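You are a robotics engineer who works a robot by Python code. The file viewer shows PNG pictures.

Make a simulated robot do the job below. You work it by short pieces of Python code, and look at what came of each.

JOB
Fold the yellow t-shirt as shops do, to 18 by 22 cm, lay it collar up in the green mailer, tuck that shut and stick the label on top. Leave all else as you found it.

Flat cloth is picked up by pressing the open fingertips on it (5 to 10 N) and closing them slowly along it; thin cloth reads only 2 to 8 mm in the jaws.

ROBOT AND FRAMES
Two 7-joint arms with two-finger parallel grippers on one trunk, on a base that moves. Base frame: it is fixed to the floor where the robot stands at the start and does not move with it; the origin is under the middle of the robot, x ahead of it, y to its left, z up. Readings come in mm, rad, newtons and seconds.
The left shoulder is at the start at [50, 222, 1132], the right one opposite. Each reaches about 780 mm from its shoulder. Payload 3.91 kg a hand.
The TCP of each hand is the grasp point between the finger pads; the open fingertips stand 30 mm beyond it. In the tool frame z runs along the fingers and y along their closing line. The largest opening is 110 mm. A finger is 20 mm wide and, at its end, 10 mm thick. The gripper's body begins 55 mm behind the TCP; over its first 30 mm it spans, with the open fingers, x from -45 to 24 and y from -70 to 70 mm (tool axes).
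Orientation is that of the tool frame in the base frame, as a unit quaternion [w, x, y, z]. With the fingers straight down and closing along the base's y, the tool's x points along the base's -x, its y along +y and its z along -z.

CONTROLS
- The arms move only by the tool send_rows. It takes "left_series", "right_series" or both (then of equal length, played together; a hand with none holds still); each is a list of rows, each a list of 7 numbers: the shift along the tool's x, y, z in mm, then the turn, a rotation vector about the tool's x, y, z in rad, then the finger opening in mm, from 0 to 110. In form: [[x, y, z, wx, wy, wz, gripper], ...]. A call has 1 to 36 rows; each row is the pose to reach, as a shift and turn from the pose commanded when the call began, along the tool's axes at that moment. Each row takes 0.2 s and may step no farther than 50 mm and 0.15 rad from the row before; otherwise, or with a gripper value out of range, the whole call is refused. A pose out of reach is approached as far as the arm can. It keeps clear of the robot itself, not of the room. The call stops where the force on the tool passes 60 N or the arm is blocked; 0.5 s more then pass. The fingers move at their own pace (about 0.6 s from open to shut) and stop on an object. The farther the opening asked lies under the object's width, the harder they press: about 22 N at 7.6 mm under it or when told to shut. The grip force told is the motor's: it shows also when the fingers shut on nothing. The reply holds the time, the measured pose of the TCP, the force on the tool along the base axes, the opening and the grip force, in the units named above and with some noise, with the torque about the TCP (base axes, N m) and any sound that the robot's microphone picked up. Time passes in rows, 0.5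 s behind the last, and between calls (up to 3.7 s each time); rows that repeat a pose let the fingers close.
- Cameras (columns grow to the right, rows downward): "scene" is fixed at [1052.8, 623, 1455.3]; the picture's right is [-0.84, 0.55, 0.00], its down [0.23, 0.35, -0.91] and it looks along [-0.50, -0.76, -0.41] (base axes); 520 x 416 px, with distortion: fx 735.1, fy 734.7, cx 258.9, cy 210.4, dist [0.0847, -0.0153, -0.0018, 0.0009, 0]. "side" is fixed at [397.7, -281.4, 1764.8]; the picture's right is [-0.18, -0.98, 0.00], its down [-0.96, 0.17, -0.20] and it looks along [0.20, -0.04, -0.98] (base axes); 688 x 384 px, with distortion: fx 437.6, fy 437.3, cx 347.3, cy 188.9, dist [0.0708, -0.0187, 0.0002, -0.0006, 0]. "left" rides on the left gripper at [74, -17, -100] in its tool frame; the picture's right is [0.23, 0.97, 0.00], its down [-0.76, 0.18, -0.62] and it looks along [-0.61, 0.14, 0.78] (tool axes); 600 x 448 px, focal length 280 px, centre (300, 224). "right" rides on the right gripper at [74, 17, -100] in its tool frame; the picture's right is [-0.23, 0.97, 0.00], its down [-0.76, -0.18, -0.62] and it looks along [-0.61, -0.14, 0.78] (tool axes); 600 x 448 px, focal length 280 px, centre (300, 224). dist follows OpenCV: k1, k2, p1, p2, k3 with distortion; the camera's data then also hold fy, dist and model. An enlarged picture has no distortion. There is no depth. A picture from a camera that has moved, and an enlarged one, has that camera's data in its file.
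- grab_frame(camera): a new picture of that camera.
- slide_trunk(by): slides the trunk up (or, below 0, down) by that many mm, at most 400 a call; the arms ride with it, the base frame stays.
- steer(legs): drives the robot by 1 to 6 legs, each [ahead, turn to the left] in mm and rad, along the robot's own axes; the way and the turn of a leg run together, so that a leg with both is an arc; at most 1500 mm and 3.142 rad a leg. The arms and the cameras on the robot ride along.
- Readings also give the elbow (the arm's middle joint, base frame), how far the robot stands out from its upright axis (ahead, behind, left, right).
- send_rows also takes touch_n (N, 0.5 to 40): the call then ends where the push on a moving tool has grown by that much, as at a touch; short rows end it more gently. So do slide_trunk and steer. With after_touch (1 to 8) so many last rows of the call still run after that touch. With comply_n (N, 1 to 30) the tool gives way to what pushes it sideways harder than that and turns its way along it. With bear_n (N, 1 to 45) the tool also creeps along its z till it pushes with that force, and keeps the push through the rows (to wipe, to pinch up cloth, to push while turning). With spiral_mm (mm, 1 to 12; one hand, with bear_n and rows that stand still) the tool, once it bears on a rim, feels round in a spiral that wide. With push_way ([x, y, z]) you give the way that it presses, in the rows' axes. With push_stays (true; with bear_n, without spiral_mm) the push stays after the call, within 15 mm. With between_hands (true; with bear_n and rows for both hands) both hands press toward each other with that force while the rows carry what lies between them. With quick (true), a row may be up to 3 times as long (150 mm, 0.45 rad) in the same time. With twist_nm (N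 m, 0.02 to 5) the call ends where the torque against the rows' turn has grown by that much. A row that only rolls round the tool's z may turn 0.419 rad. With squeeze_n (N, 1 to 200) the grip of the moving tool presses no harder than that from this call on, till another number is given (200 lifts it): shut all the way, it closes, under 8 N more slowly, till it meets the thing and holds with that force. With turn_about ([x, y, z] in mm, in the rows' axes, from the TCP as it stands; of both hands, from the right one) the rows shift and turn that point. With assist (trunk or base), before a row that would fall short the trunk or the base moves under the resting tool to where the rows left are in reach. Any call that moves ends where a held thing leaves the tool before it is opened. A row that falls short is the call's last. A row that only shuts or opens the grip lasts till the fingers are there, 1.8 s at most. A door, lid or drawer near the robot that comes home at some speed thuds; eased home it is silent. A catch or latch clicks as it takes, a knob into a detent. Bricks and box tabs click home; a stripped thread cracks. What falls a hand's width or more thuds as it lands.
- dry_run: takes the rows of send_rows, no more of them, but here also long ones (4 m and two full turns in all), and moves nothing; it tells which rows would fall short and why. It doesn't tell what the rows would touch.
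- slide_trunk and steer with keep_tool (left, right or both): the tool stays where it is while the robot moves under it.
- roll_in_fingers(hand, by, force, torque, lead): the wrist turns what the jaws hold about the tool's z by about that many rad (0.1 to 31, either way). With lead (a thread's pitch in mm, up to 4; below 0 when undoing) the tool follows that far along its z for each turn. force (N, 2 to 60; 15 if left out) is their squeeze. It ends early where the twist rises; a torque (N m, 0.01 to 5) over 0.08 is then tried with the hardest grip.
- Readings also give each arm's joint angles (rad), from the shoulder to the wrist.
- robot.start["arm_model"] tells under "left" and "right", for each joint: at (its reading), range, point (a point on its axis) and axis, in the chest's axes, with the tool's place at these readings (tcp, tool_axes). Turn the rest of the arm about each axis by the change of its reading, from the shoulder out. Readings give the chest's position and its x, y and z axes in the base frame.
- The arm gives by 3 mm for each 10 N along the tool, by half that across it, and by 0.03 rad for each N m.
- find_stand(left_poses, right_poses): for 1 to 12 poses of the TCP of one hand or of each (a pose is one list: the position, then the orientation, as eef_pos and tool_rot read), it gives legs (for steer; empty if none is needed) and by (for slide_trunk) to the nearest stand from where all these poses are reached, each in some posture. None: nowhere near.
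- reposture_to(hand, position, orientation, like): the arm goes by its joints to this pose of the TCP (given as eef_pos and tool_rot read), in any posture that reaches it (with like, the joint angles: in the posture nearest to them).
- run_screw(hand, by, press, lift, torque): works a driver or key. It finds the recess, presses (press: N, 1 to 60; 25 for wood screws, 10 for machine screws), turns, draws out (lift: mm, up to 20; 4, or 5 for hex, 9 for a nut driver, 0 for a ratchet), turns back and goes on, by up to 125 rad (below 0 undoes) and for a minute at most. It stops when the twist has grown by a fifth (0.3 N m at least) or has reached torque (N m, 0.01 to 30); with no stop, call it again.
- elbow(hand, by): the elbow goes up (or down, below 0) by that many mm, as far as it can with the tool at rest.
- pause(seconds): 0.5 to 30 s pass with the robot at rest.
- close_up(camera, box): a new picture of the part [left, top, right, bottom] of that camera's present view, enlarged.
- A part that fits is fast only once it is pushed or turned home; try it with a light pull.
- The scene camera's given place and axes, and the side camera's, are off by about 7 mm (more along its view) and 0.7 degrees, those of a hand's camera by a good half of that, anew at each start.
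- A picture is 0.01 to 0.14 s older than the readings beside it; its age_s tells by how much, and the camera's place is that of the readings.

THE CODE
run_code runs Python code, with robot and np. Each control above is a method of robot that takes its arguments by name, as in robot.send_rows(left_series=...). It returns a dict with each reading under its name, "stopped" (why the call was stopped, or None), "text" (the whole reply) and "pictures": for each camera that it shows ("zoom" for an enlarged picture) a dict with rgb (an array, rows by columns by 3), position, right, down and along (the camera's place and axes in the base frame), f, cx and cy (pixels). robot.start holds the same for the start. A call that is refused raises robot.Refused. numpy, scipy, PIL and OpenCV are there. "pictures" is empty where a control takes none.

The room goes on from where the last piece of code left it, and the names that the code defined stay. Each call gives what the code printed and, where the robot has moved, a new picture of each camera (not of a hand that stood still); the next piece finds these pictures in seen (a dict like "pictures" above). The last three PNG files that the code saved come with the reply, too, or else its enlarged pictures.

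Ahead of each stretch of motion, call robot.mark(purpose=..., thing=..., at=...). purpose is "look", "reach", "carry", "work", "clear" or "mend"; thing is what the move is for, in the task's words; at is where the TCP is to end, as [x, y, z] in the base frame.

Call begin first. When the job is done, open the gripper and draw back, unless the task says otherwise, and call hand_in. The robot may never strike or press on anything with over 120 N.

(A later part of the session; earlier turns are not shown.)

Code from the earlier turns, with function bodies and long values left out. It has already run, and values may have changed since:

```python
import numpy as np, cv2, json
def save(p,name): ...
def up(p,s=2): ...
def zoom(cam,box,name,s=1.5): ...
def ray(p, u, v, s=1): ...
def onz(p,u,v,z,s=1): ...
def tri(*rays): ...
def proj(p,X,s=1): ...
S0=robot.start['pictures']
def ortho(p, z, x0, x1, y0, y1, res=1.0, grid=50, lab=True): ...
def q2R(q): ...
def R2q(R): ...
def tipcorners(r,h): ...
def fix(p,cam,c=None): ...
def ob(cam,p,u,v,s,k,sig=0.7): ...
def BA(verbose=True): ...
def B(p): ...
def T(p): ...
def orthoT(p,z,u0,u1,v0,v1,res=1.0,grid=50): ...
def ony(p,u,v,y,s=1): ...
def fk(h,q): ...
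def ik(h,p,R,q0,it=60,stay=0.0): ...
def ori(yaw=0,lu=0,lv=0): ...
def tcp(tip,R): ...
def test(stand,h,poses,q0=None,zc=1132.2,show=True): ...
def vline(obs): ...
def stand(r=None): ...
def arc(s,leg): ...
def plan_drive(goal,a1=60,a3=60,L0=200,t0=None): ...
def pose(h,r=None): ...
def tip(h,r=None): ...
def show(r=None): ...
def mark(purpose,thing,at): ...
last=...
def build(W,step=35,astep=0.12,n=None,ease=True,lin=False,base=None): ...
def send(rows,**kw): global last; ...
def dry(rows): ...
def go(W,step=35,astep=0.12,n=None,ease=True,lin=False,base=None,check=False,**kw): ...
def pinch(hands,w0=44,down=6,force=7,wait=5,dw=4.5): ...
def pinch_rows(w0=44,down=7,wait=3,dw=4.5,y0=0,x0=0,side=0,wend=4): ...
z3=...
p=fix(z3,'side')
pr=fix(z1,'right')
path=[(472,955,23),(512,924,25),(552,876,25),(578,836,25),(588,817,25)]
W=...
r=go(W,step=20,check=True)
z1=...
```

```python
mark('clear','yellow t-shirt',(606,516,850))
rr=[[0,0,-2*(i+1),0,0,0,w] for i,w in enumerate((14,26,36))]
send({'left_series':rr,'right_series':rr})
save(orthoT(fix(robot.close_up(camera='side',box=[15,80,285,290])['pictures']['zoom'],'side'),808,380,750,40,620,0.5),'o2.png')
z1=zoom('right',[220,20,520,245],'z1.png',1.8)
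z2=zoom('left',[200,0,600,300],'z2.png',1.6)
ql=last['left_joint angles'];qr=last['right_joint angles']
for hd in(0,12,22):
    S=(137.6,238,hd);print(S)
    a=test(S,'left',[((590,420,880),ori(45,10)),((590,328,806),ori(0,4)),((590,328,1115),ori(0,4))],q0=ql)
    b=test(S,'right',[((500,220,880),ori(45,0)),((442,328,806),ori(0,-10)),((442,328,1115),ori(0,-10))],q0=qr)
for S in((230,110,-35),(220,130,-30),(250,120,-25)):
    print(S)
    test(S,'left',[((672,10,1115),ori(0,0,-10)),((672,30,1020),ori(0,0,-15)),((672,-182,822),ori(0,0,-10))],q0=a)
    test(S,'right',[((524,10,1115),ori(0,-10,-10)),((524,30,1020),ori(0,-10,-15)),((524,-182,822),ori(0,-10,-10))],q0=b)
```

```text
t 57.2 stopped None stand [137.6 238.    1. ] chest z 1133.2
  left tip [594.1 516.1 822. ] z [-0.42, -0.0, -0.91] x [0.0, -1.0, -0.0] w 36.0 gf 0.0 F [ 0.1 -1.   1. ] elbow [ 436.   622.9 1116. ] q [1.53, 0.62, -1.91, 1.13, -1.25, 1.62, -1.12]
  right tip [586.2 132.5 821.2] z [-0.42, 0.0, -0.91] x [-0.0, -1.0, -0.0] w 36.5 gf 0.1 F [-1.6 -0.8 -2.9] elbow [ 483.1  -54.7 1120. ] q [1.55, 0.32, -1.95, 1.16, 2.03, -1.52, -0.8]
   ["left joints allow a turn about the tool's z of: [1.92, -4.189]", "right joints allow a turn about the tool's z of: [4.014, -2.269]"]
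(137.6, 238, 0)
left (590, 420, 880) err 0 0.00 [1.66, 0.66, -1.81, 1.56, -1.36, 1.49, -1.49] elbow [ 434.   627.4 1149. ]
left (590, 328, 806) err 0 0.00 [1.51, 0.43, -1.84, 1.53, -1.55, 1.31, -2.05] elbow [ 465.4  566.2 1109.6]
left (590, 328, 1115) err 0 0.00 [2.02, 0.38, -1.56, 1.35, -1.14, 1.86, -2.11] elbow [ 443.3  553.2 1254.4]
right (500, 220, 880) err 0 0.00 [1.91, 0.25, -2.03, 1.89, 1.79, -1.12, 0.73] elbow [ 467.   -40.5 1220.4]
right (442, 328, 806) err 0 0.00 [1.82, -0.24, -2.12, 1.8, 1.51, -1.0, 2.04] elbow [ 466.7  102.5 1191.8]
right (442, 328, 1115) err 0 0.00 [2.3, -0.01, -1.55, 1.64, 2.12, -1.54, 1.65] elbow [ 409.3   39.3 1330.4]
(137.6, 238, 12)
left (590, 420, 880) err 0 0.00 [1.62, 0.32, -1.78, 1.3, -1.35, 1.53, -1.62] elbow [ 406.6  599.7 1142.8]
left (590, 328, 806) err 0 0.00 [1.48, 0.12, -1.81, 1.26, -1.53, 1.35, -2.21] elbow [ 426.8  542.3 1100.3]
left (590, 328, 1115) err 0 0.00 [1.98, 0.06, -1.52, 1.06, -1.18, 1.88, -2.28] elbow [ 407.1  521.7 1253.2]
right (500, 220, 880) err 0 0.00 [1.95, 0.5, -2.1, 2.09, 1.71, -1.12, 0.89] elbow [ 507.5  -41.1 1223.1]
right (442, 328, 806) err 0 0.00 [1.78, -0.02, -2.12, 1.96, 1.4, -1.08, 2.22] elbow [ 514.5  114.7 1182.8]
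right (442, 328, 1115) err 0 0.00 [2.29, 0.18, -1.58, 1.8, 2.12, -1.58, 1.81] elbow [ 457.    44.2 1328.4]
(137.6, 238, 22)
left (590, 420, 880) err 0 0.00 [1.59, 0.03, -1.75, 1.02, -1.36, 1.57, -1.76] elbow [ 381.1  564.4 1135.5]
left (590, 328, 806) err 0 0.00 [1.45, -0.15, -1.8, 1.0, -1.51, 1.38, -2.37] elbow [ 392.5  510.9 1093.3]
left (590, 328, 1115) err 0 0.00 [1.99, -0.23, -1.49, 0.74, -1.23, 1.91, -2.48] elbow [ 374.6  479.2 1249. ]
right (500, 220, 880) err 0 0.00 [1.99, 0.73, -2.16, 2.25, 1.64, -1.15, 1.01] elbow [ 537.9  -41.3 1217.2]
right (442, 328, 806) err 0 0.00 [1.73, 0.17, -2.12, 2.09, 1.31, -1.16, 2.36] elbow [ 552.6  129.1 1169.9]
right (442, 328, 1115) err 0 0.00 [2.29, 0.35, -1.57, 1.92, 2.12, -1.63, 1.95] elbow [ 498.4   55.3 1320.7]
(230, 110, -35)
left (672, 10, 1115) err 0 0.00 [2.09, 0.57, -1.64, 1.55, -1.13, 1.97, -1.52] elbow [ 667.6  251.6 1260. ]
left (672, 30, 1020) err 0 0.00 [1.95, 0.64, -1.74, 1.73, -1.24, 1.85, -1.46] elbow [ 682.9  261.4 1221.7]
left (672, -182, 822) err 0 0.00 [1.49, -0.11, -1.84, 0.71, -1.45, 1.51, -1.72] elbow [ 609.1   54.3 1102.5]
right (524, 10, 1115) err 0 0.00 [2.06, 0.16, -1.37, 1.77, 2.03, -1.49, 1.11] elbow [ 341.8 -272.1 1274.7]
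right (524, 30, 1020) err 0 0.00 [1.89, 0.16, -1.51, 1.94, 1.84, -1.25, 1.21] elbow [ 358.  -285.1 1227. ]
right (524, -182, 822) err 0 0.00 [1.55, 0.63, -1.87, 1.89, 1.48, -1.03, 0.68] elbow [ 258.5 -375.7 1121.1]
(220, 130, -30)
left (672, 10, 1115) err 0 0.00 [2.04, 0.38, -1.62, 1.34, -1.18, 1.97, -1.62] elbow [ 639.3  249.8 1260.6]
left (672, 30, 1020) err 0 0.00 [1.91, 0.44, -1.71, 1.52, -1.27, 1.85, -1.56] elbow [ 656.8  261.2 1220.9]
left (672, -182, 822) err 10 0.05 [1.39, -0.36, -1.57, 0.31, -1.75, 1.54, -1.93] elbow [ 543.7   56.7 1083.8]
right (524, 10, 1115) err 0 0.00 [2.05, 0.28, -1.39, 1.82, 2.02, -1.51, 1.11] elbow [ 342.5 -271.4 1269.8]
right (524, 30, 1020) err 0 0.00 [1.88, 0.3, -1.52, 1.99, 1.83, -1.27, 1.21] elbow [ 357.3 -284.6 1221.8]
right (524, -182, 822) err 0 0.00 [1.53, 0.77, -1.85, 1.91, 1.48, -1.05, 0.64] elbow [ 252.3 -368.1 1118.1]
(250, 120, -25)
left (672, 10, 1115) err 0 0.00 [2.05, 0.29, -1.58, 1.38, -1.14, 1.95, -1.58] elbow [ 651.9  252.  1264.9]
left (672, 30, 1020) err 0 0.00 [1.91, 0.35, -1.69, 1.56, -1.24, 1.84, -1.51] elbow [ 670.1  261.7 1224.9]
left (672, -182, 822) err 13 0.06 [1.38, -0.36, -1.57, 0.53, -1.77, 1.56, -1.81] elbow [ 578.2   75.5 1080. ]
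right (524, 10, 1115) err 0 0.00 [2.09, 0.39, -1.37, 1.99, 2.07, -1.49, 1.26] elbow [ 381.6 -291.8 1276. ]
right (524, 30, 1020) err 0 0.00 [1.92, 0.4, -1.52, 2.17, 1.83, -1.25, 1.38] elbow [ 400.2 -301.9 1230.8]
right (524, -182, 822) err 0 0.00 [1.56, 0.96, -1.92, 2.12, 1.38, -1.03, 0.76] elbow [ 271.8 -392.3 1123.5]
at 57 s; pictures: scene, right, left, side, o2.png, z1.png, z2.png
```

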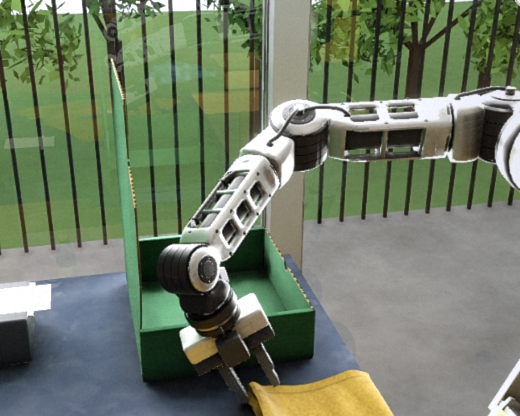

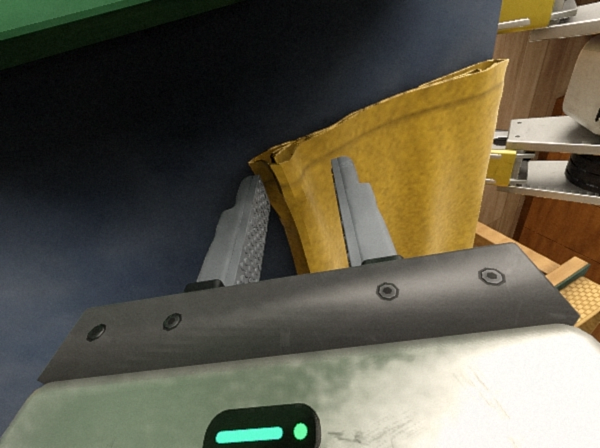

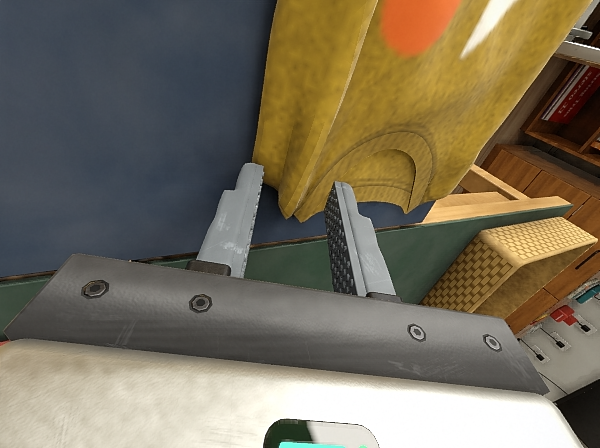

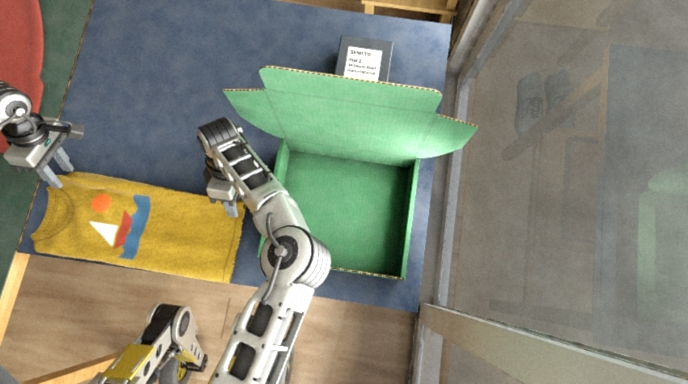

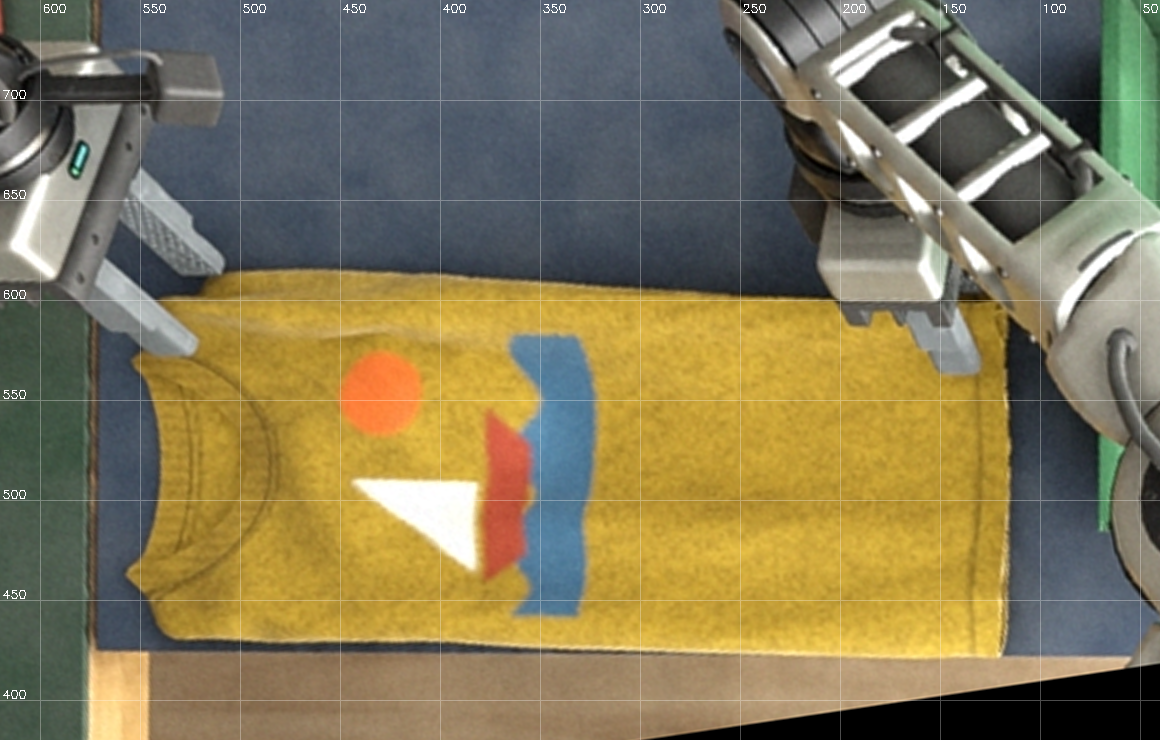

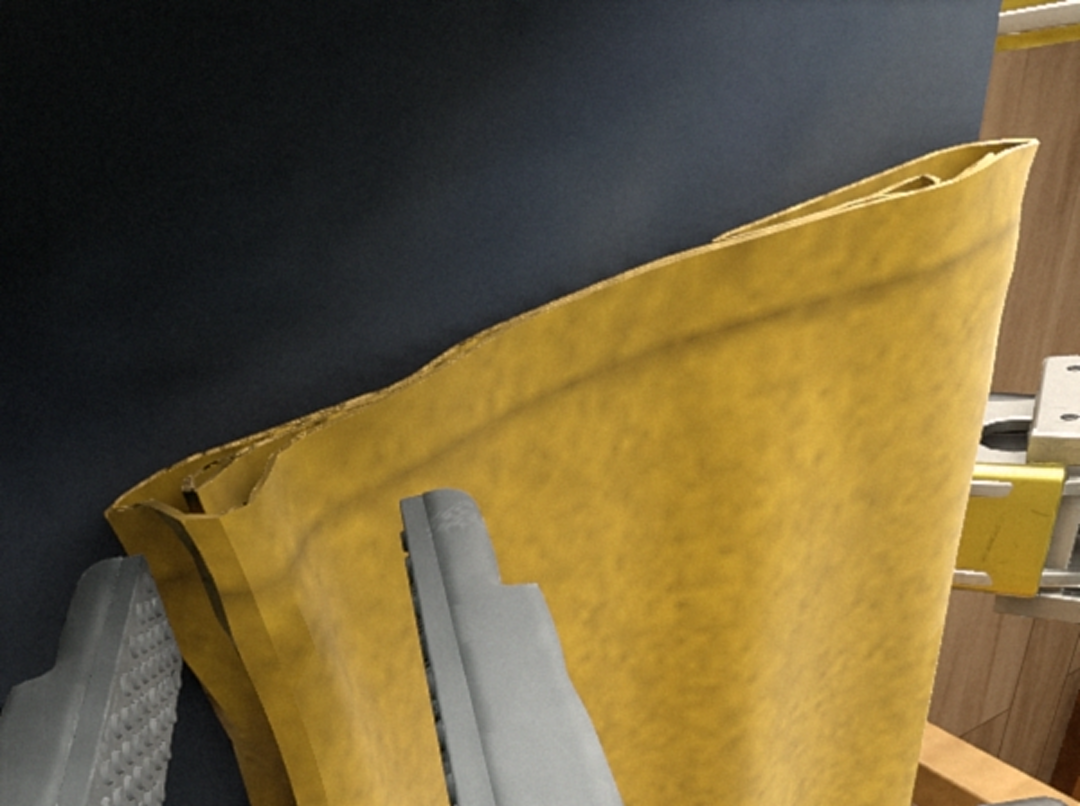

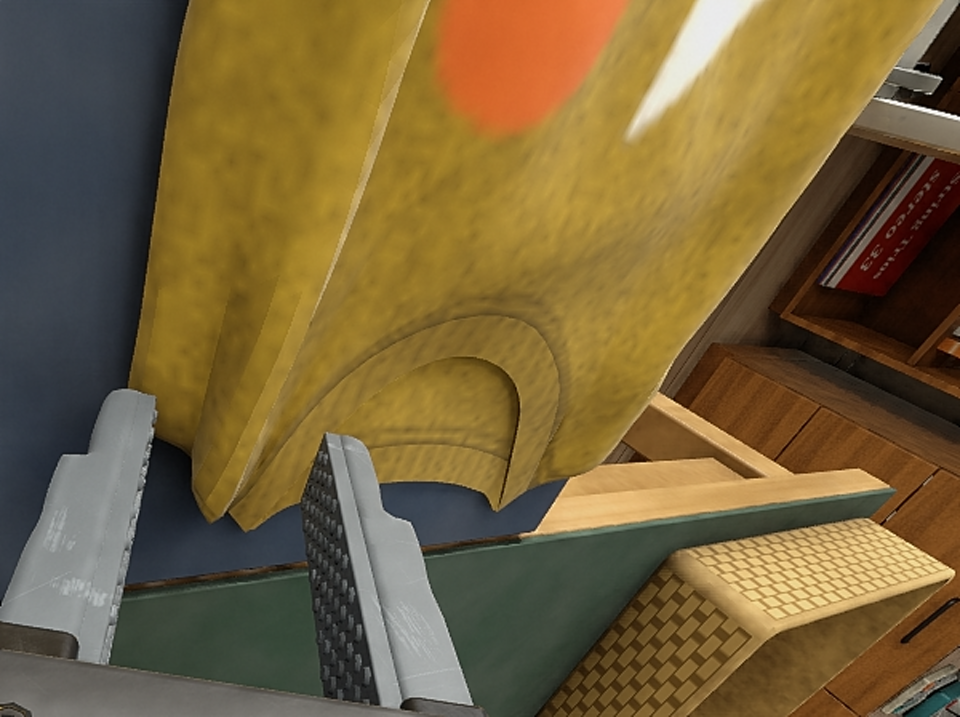

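```python
def handcam(h,tp,R):
    p=tcp(tp,R);sy=-1 if h=='left' else 1
    p0,R0=pose(h);c=seen[h] if h in seen else None
    d={}
    A0=np.stack([T(c[k]) for k in('right','down','along')],1);At=R0.T@A0;pt=R0.T@(T(c['position'])-p0)
    A=R@At
    return dict(position=p+R@pt,right=A[:,0],down=A[:,1],along=A[:,2],f=279.5,cx=300,cy=224)
c=handcam('right',(438.3,134.1,964.2),ori(90,22))
base0=np.array([137.6,238,0])
for z in(850,900,950): print('pelvis',z,[onz(c,*uv,z)-base0 for uv in((478,207),(487,100),(500,5),(560,186),(598,160))])
for z in(60,100,200): print('foot',z,[onz(c,*uv,z)-base0 for uv in((310,101),(340,120),(325,108))])
print('knee',onz(c,305,140,450)-base0,onz(c,270,45,450)-base0)
WL=[((600,518,850),ori(88,22),40),((605,450,885),ori(50,12),50),((593,335,860),ori(3,4),50),((591,328,832),ori(0,4),50)]
WR=[((592,133,850),ori(88,22),40),((520,200,885),ori(50,6),50),((443,322,860),ori(3,-10),50),((443,328,832),ori(0,-10),50)]
r=go({'left':WL,'right':WR},check=True)
```

```text
pelvis 850 [array([ 15.6, 119.4, 850. ]), array([ 34.5, -42.6, 850. ]), array([  38.7, -131. ,  850. ]), array([-167.6,  164.1,  850. ]), array([-245.9,  146.5,  850. ])]
pelvis 900 [array([ 81.2,  58.2, 900. ]), array([ 96.3, -70.4, 900. ]), array([  99.6, -140.6,  900. ]), array([-64.1,  93.7, 900. ]), array([-126.3,   79.7,  900. ])]
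pelvis 950 [array([146.9,  -2.9, 950. ]), array([158.1, -98.1, 950. ]), array([ 160.5, -150.1,  950. ]), array([ 39.3,  23.3, 950. ]), array([ -6.7,  13. , 950. ])]
foot 60 [array([-49.5, 115. ,  60. ]), array([-158.9,  224.5,   60. ]), array([-103.9,  158.6,   60. ])]
foot 100 [array([-34.6, 103.6, 100. ]), array([-139.8,  208.9,  100. ]), array([-86.9, 145.6, 100. ])]
foot 200 [array([  2.5,  75.3, 200. ]), array([-92.1, 170. , 200. ]), array([-44.5, 113.1, 200. ])]
knee [128.6  88.2 450. ] [ 155.1 -123.9  450. ]
rows 17
DRY every row is in reach
at 57 s; pictures: scene, side
```

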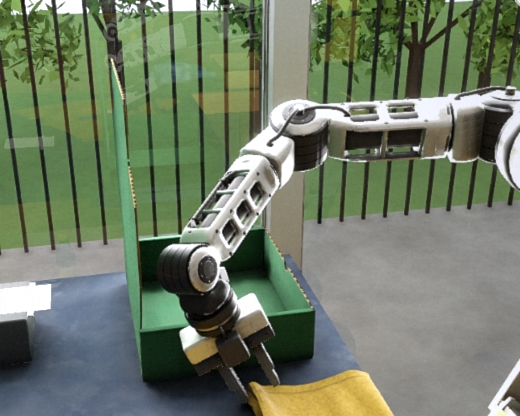

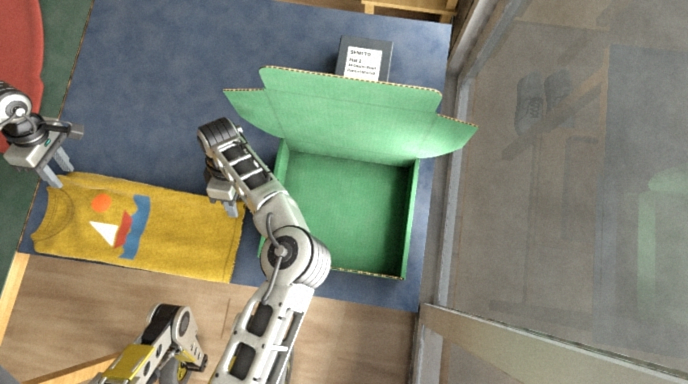

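```python
mark('reach','yellow t-shirt',(591,328,860))
go({'left':WL,'right':WR})
save(orthoT(fix(robot.close_up(camera='side',box=[15,80,285,290])['pictures']['zoom'],'side'),808,380,750,40,620,0.5),'o2.png')
```

```text
rows 17
t 61.2 stopped None stand [137.6 238.    1. ] chest z 1131.6
  left tip [590.5 328.4 832.3] z [-0.07, -0.0, -1.0] x [-1.0, 0.0, 0.07] w 49.9 gf 0.1 F [-0.9 -0.2  1.5] elbow [ 463.7  570.  1120. ] q [1.55, 0.42, -1.8, 1.54, -1.52, 1.36, -2.05]
  right tip [442.7 327.4 832.3] z [0.17, -0.0, -0.99] x [-0.99, 0.0, -0.17] w 50.4 gf 0.0 F [ 1.6  1.3 -1.1] elbow [ 469.3   99.2 1213. ] q [1.89, -0.2, -2.08, 1.85, 1.58, -1.02, 2.03]
   ["left joints allow a turn about the tool's z of: [0.873, -5.061]", "right joints allow a turn about the tool's z of: [0.873, -4.887]"]
at 61 s; pictures: scene, right, left, side, o2.png
```

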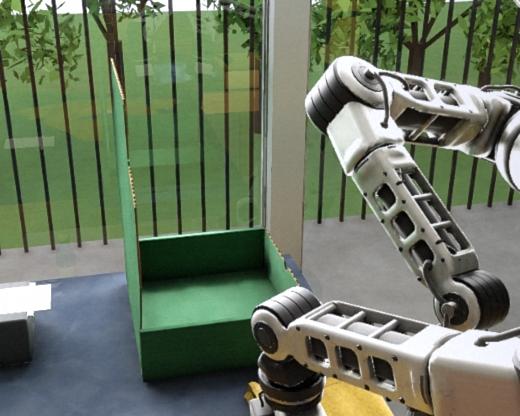

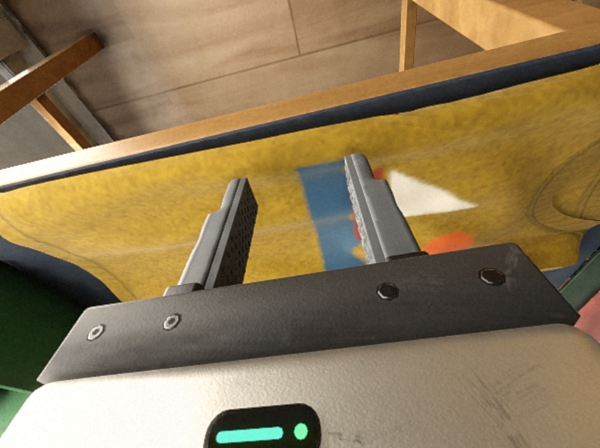

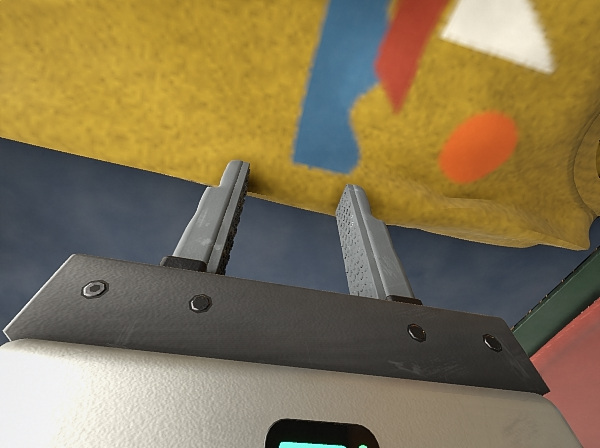

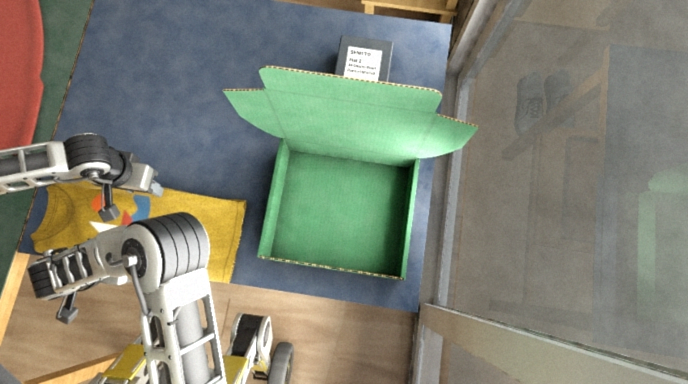

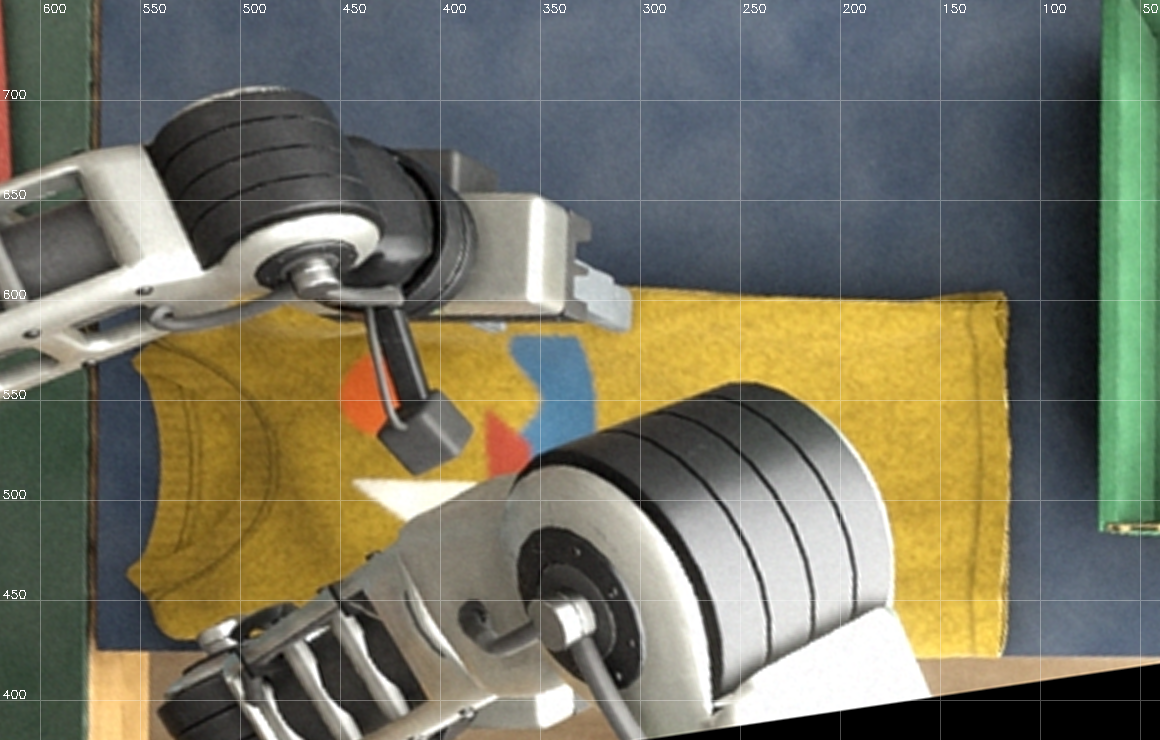

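```python
sdc=fix(S0['side'],'side')
def sray(u,v,z=808):
    o=sdc['position'];d=B((u,v,z))-o;return o,d/np.linalg.norm(d)
pl=fix(seen['left'],'left');pr=fix(seen['right'],'right')
for n,uv,s in(('bar far low',(294,163),(582,334)),('sun',(479,147),(553,431)),('sail tip',(552,72),(510,444)),('boat far',(398,113),(545,376)),('sail corner',(443,35),(509,382))):
    X,e=tri(ray(pl,*uv),sray(*s));print(n,T(X),e)
for n,uv,s in(('bar near low',(296,168),(442,331)),('sail tip',(476,207),(510,444)),('sail near',(389,170),(465,383))):
    X,e=tri(ray(pr,*uv),sray(*s));print(n,T(X),e)
z1=zoom('right',[0,60,600,320],'z1.png',2)
z2=zoom('left',[250,60,600,300],'z2.png',2)
```

```text
bar far low [579.5 325.4 825. ] [0.5, 0.5]
sun [554.3 437.7 796.2] [0.3, 0.3]
sail tip [509.8 445.9 804.3] [0.5, 0.5]
boat far [544.4 371.9 815.9] [0.0, 0.0]
sail corner [508.9 378.3 814.6] [0.2, 0.2]
bar near low [442.6 326.3 818.9] [0.5, 0.5]
sail tip [509.7 439.3 814.8] [0.6, 0.6]
sail near [464.9 380.7 811.2] [0.6, 0.6]
at 61 s; pictures: z1.png, z2.png
```

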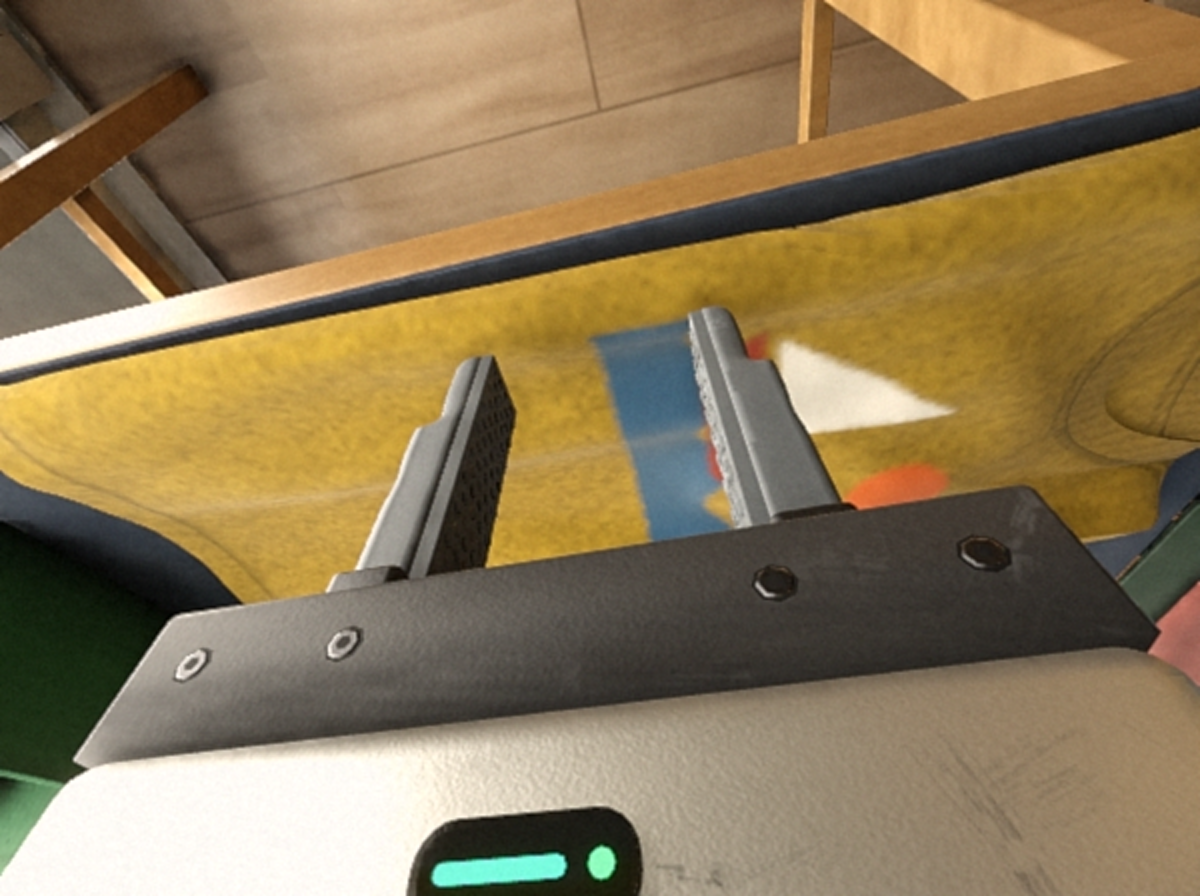

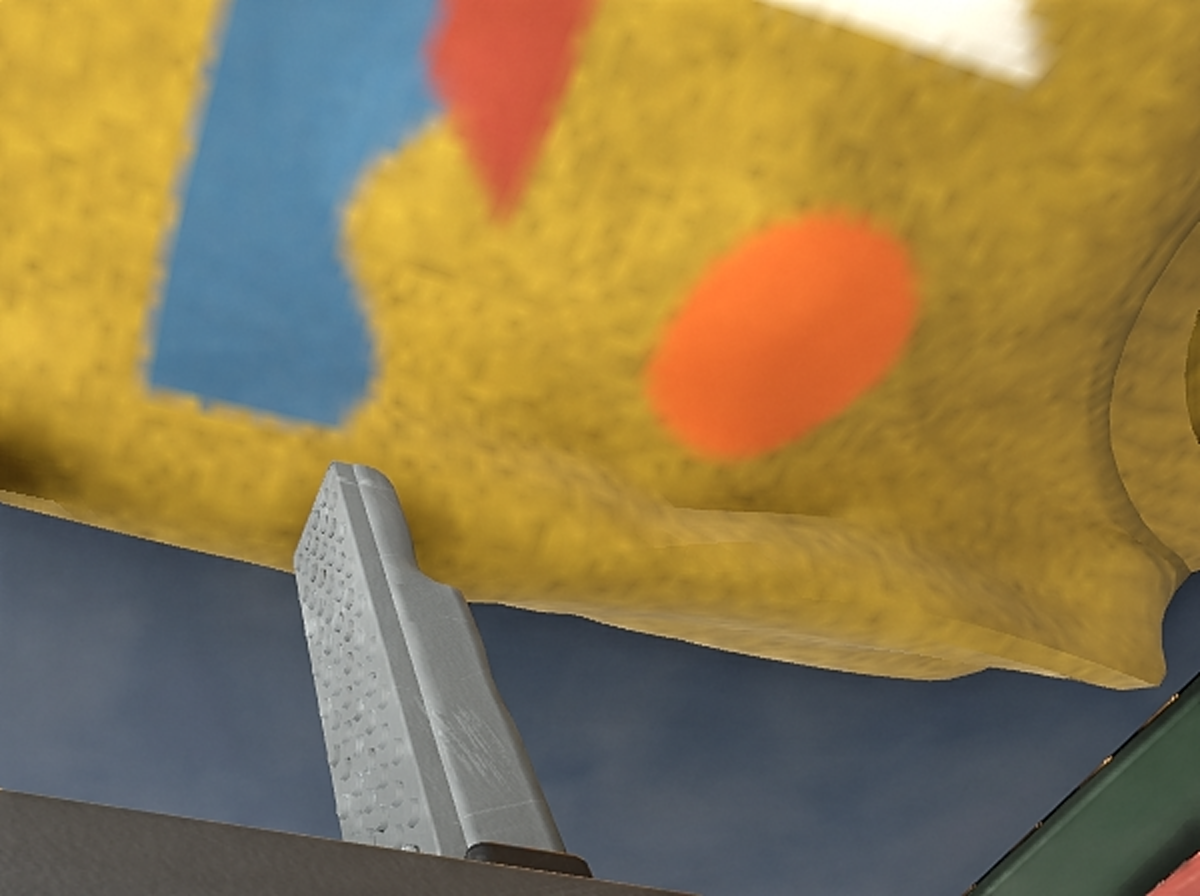

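```python
def pinch_rows2(w0,down,x0=0,dw=4,wait=3):
    rows=[[x0*f,0,down*f,0,0,0,w0] for f in(0.3,0.65,0.9,1)]+[[x0,0,down,0,0,0,w0]]*wait
    w=w0
    while w>0:
        w=max(0,w-dw) if w-dw>3 else 0; rows.append([x0,0,down,0,0,0,w])
    rows.append(rows[-1]); return rows
mark('work','yellow t-shirt',(591,328,835))
send({'left_series':pinch_rows2(50,20,-2),'right_series':pinch_rows2(50,20,2)},bear_n=8)
z1=zoom('right',[150,80,450,280],'z1.png',1.8)
z2=zoom('left',[150,40,450,260],'z2.png',1.8)
```

```text
t 70.3 stopped None stand [137.6 238.    1. ] chest z 1131.7
  left tip [590.6 327.4 805.3] z [-0.06, 0.0, -1.0] x [-1.0, 0.01, 0.06] w 8.6 gf 6.8 F [-0.1  0.3  7.9] elbow [ 464.   565.9 1106. ] q [1.5, 0.4, -1.82, 1.51, -1.57, 1.32, -2.05]
  right tip [445.4 328.4 805.8] z [0.18, 0.0, -0.98] x [-0.98, -0.0, -0.18] w 8.4 gf 6.0 F [ 2.9 -1.3  9.3] elbow [ 471.4  105.2 1194. ] q [1.83, -0.22, -2.13, 1.81, 1.5, -0.99, 2.05]
   ["left joints allow a turn about the tool's z of: [0.873, -5.061]", "right joints allow a turn about the tool's z of: [0.873, -5.061]"]
at 70 s; pictures: scene, right, left, side, z1.png, z2.png
```

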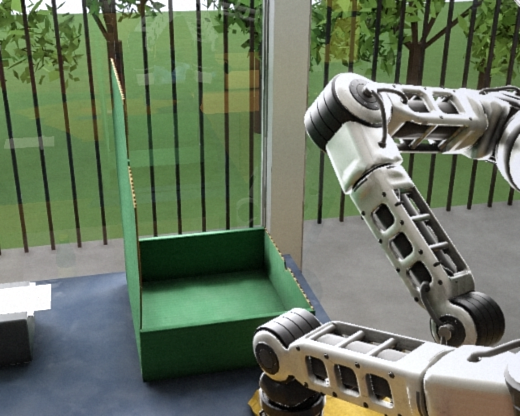

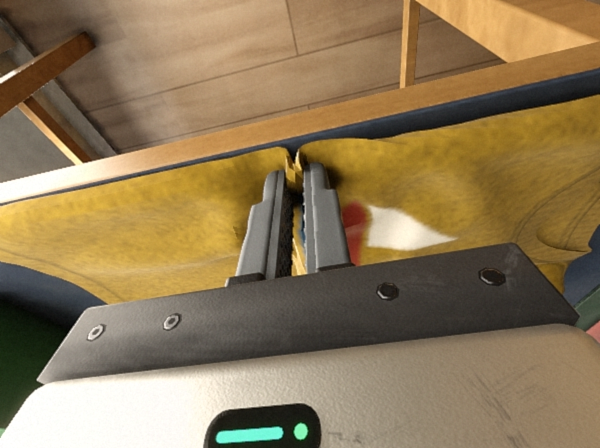

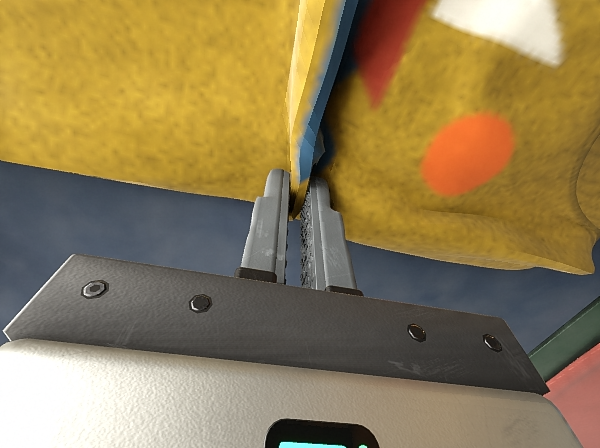

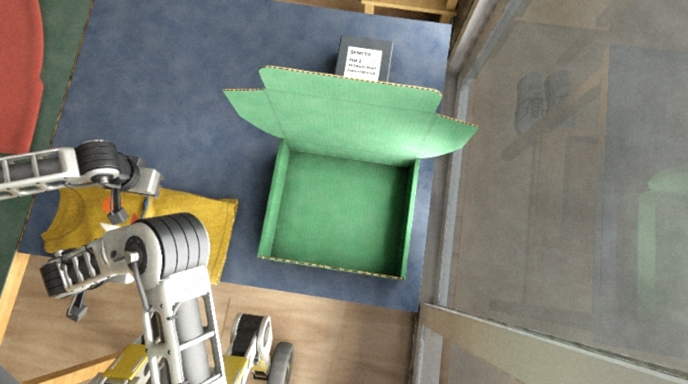

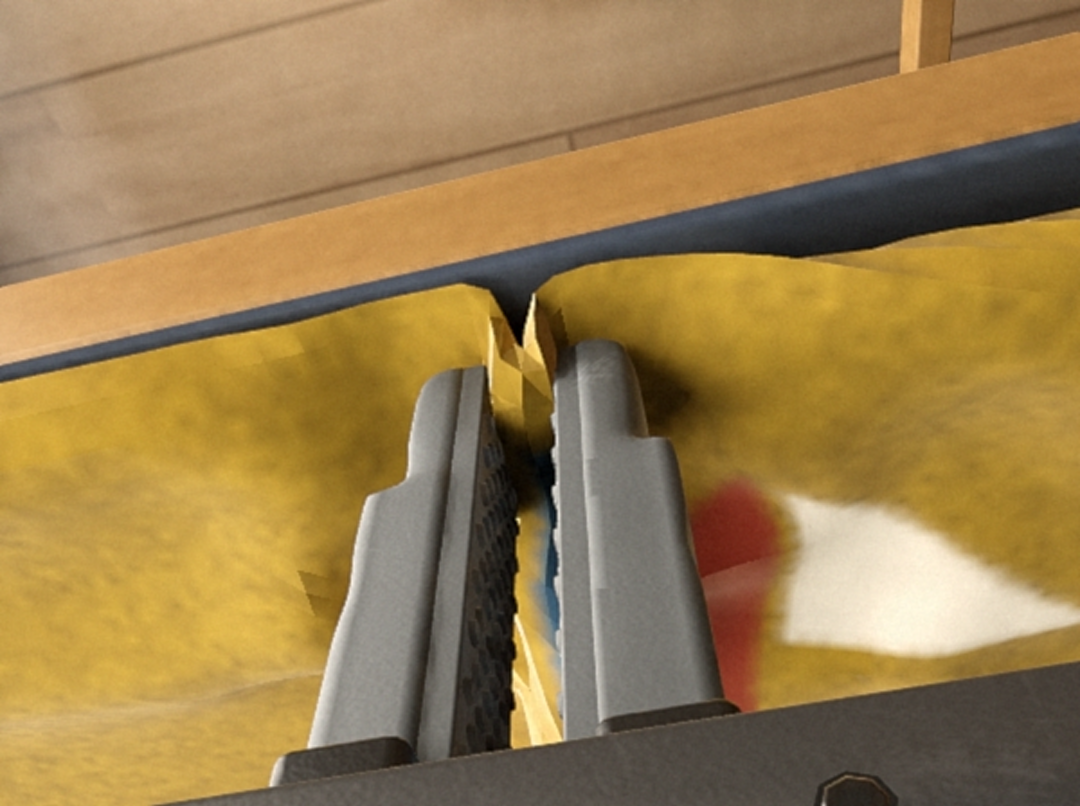

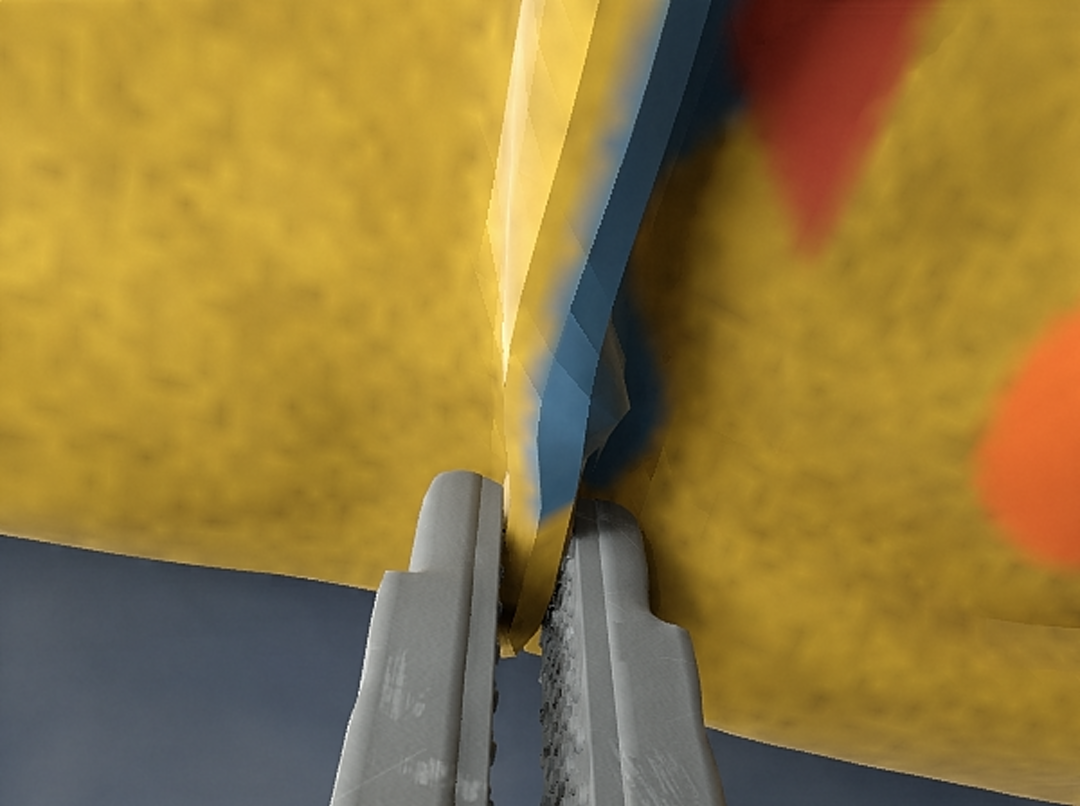

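```python
W={'left':[((596,328,900),ori(0,3),0),((596,328,1020),ori(0,2),0),((578,328,1118),ori(0,0),0)],
   'right':[((449,328,900),ori(0,-10),0),((449,328,1020),ori(0,-11),0),((431,328,1118),ori(0,-12),0)]}
r=go(W,step=24,check=True)
if 'every row is in reach' in r['text']:
    mark('work','yellow t-shirt',(578,328,1148))
    go(W,step=24)
```

```text
rows 16
DRY every row is in reach
rows 16
t 74.0 stopped None stand [137.6 238.    1. ] chest z 1133.2
  left tip [ 580.9  330.1 1113.6] z [-0.01, -0.01, -1.0] x [-1.0, -0.0, 0.01] w 7.7 gf 5.8 F [-1.2 -0.9 -1.3] elbow [ 434.9  567.5 1258. ] q [2.03, 0.41, -1.56, 1.45, -1.15, 1.81, -2.06]
  right tip [ 432.9  328.4 1114.6] z [0.2, -0.01, -0.98] x [-0.98, -0.0, -0.2] w 7.7 gf 4.8 F [ 1.4  0.5 -3.2] elbow [ 419.9   43.  1326. ] q [2.27, -0.0, -1.5, 1.69, 2.08, -1.58, 1.73]
   ["left joints allow a turn about the tool's z of: [0.873, -5.585]", "right joints allow a turn about the tool's z of: [0.698, -4.887]"]
at 74 s; pictures: scene, right, left, side
```

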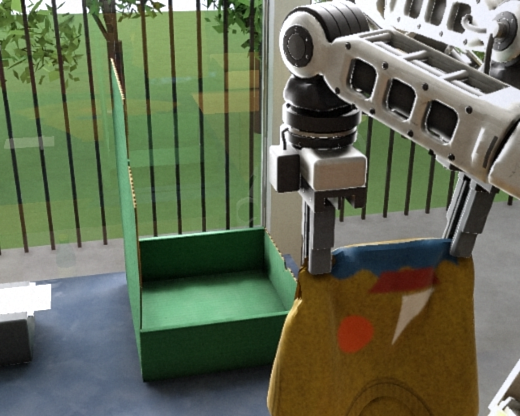

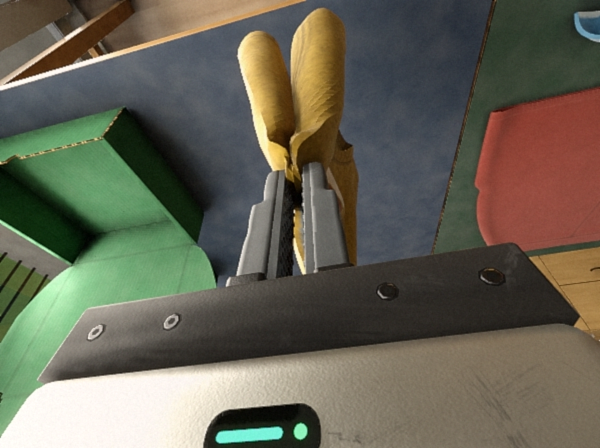

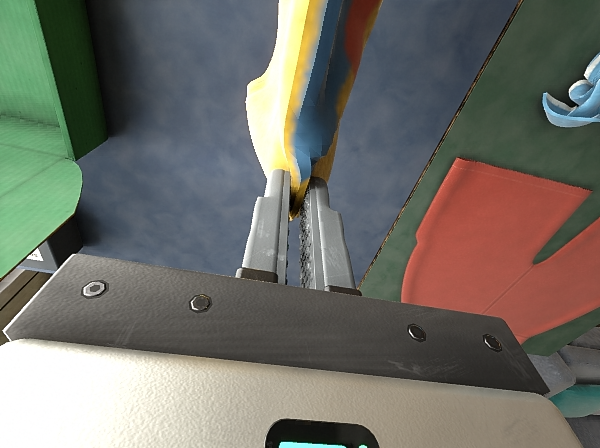

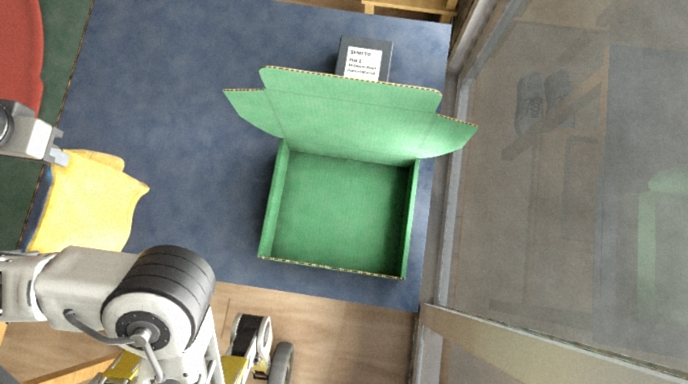

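```python
z1=zoom('side',[10,130,190,270],'z1.png',1.8)
z2=zoom('scene',[250,215,500,416],'z2.png',1.8)
z3=zoom('right',[180,0,420,260],'z3.png',1.8)
```

```text
at 75 s; pictures: z1.png, z2.png, z3.png
```

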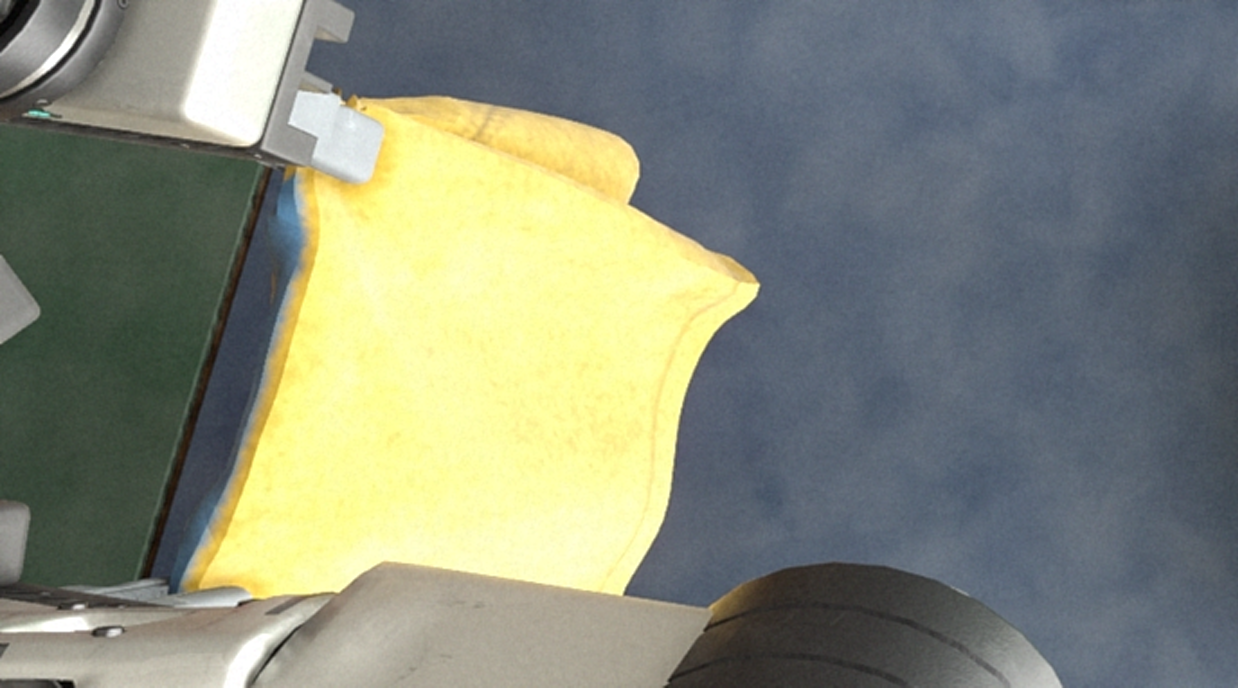

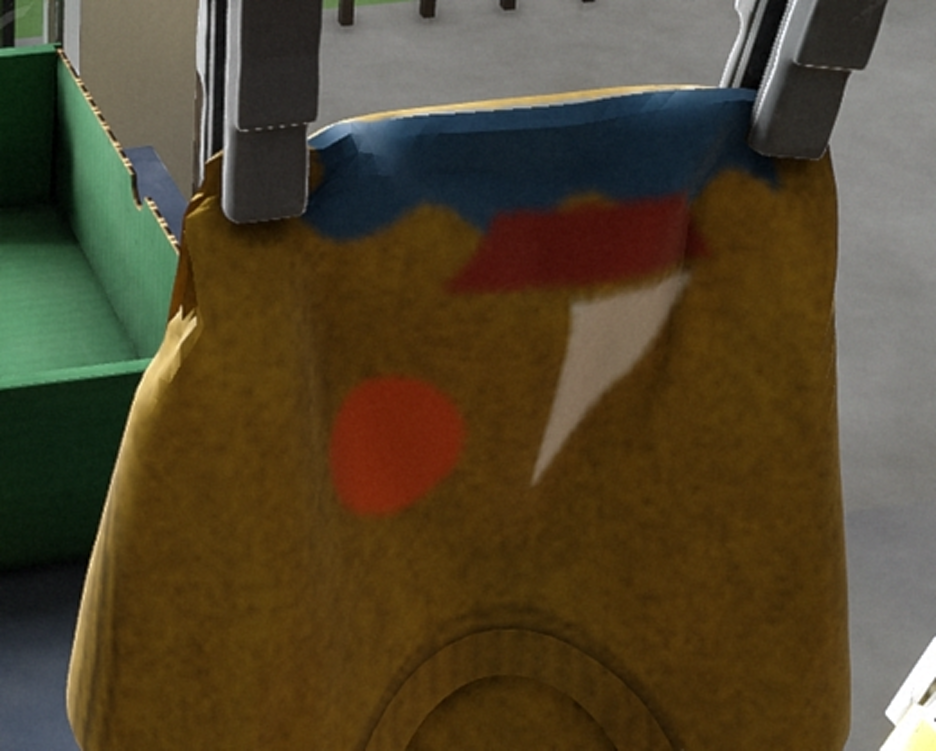

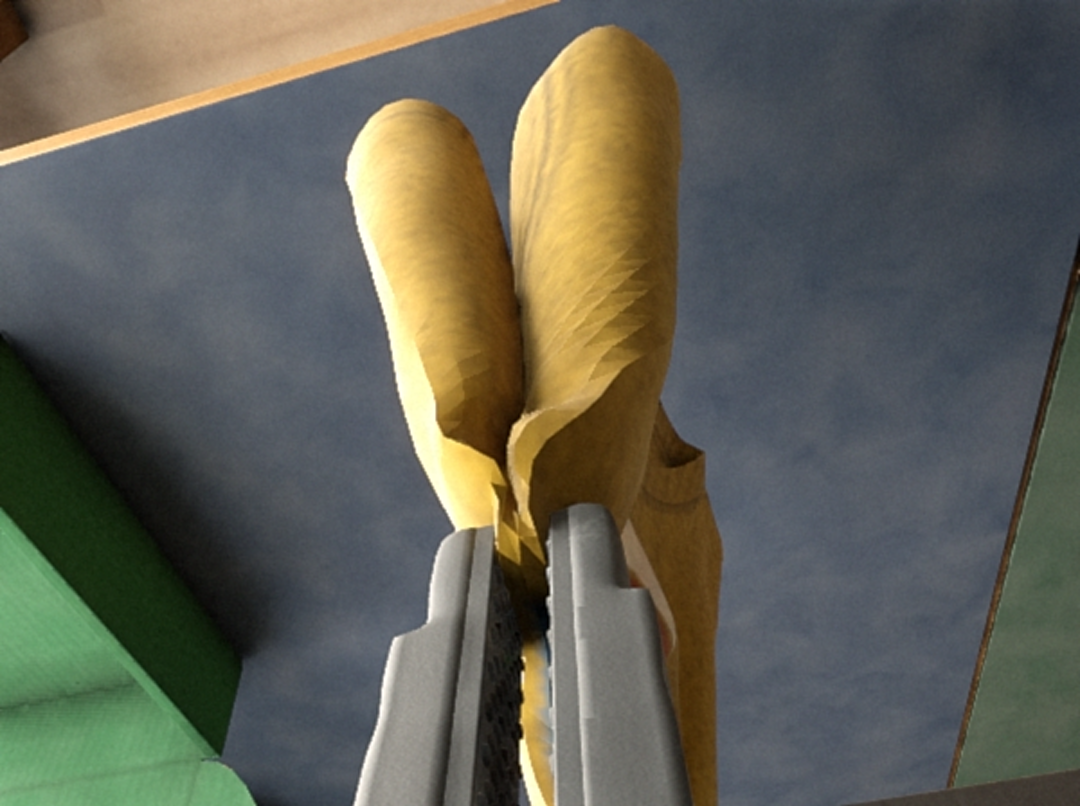

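```python
def onv(p,u,v,vv,s=1):
    o,d=ray(p,u,v,s);o=T(o);d=T(d);return o+d*(vv-o[1])/d[1]
p=fix(z2,'scene')
for n,uv in(('far edge low',(67,700)),('far edge mid',(135,400)),('far top',(215,152)),('near top',(832,150)),('near low',(850,720)),('collar seam',(505,627)),('apex mid',(520,95)),('sun',(397,445))):
    print(n,onv(p,*uv,330,1.8),onv(p,*uv,345,1.8))
p=fix(z1,'side')
for n,uv in(('hem far corner',(758,288)),('hem mid',(680,420)),('shoulder far',(635,155)),('sh2',(440,97))):
    print(n,[T(onz(p,*uv,z,1.8)) for z in(915,930,1000)])
pr=fix(z3,'right')
for n,uv in(('hem near',(405,98)),('sh near',(610,27)),('collar',(703,455))):
    print(n,[T(onz(pr,*uv,z,1.8)) for z in(910,930,980)])
```

```text
far edge low [628.7 330.  960.1] [632.7 345.  972.4]
far edge mid [ 610.8  330.  1055.8] [ 615.2  345.  1065.7]
far top [ 590.7  330.  1127.8] [ 595.6  345.  1135.9]
near top [ 412.  330. 1107.] [ 421.4  345.  1115.6]
near low [379.1 330.  906. ] [389.3 345.  919.6]
collar seam [497.4 330.  961.8] [504.6 345.  974. ]
apex mid [ 506.6  330.  1134.6] [ 513.7  345.  1142.6]
sun [ 534.8  330.  1029.9] [ 541.1  345.  1040.4]
hem far corner [array([584.4, 283. , 915. ]), array([582.3, 275.7, 930. ]), array([ 572.6,  241.8, 1000. ])]
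hem mid [array([527.1, 301.2, 915. ]), array([526.1, 293.6, 930. ]), array([ 521. ,  258.2, 1000. ])]
shoulder far [array([631.5, 346.3, 915. ]), array([628.6, 337.9, 930. ]), array([ 615. ,  298.8, 1000. ])]
sh2 [array([643.9, 432.2, 915. ]), array([640.8, 422.4, 930. ]), array([ 626.2,  376.3, 1000. ])]
hem near [array([413.3, 298.7, 910. ]), array([408.3, 301.7, 930. ]), array([396. , 309.4, 980. ])]
sh near [array([410.4, 363.7, 910. ]), array([405.7, 362.7, 930. ]), array([393.8, 360.1, 980. ])]
collar [array([567.6, 378.3, 910. ]), array([553. , 376.4, 930. ]), array([516.2, 371.5, 980. ])]
at 75 s; pictures: none, as the robot has not moved
```

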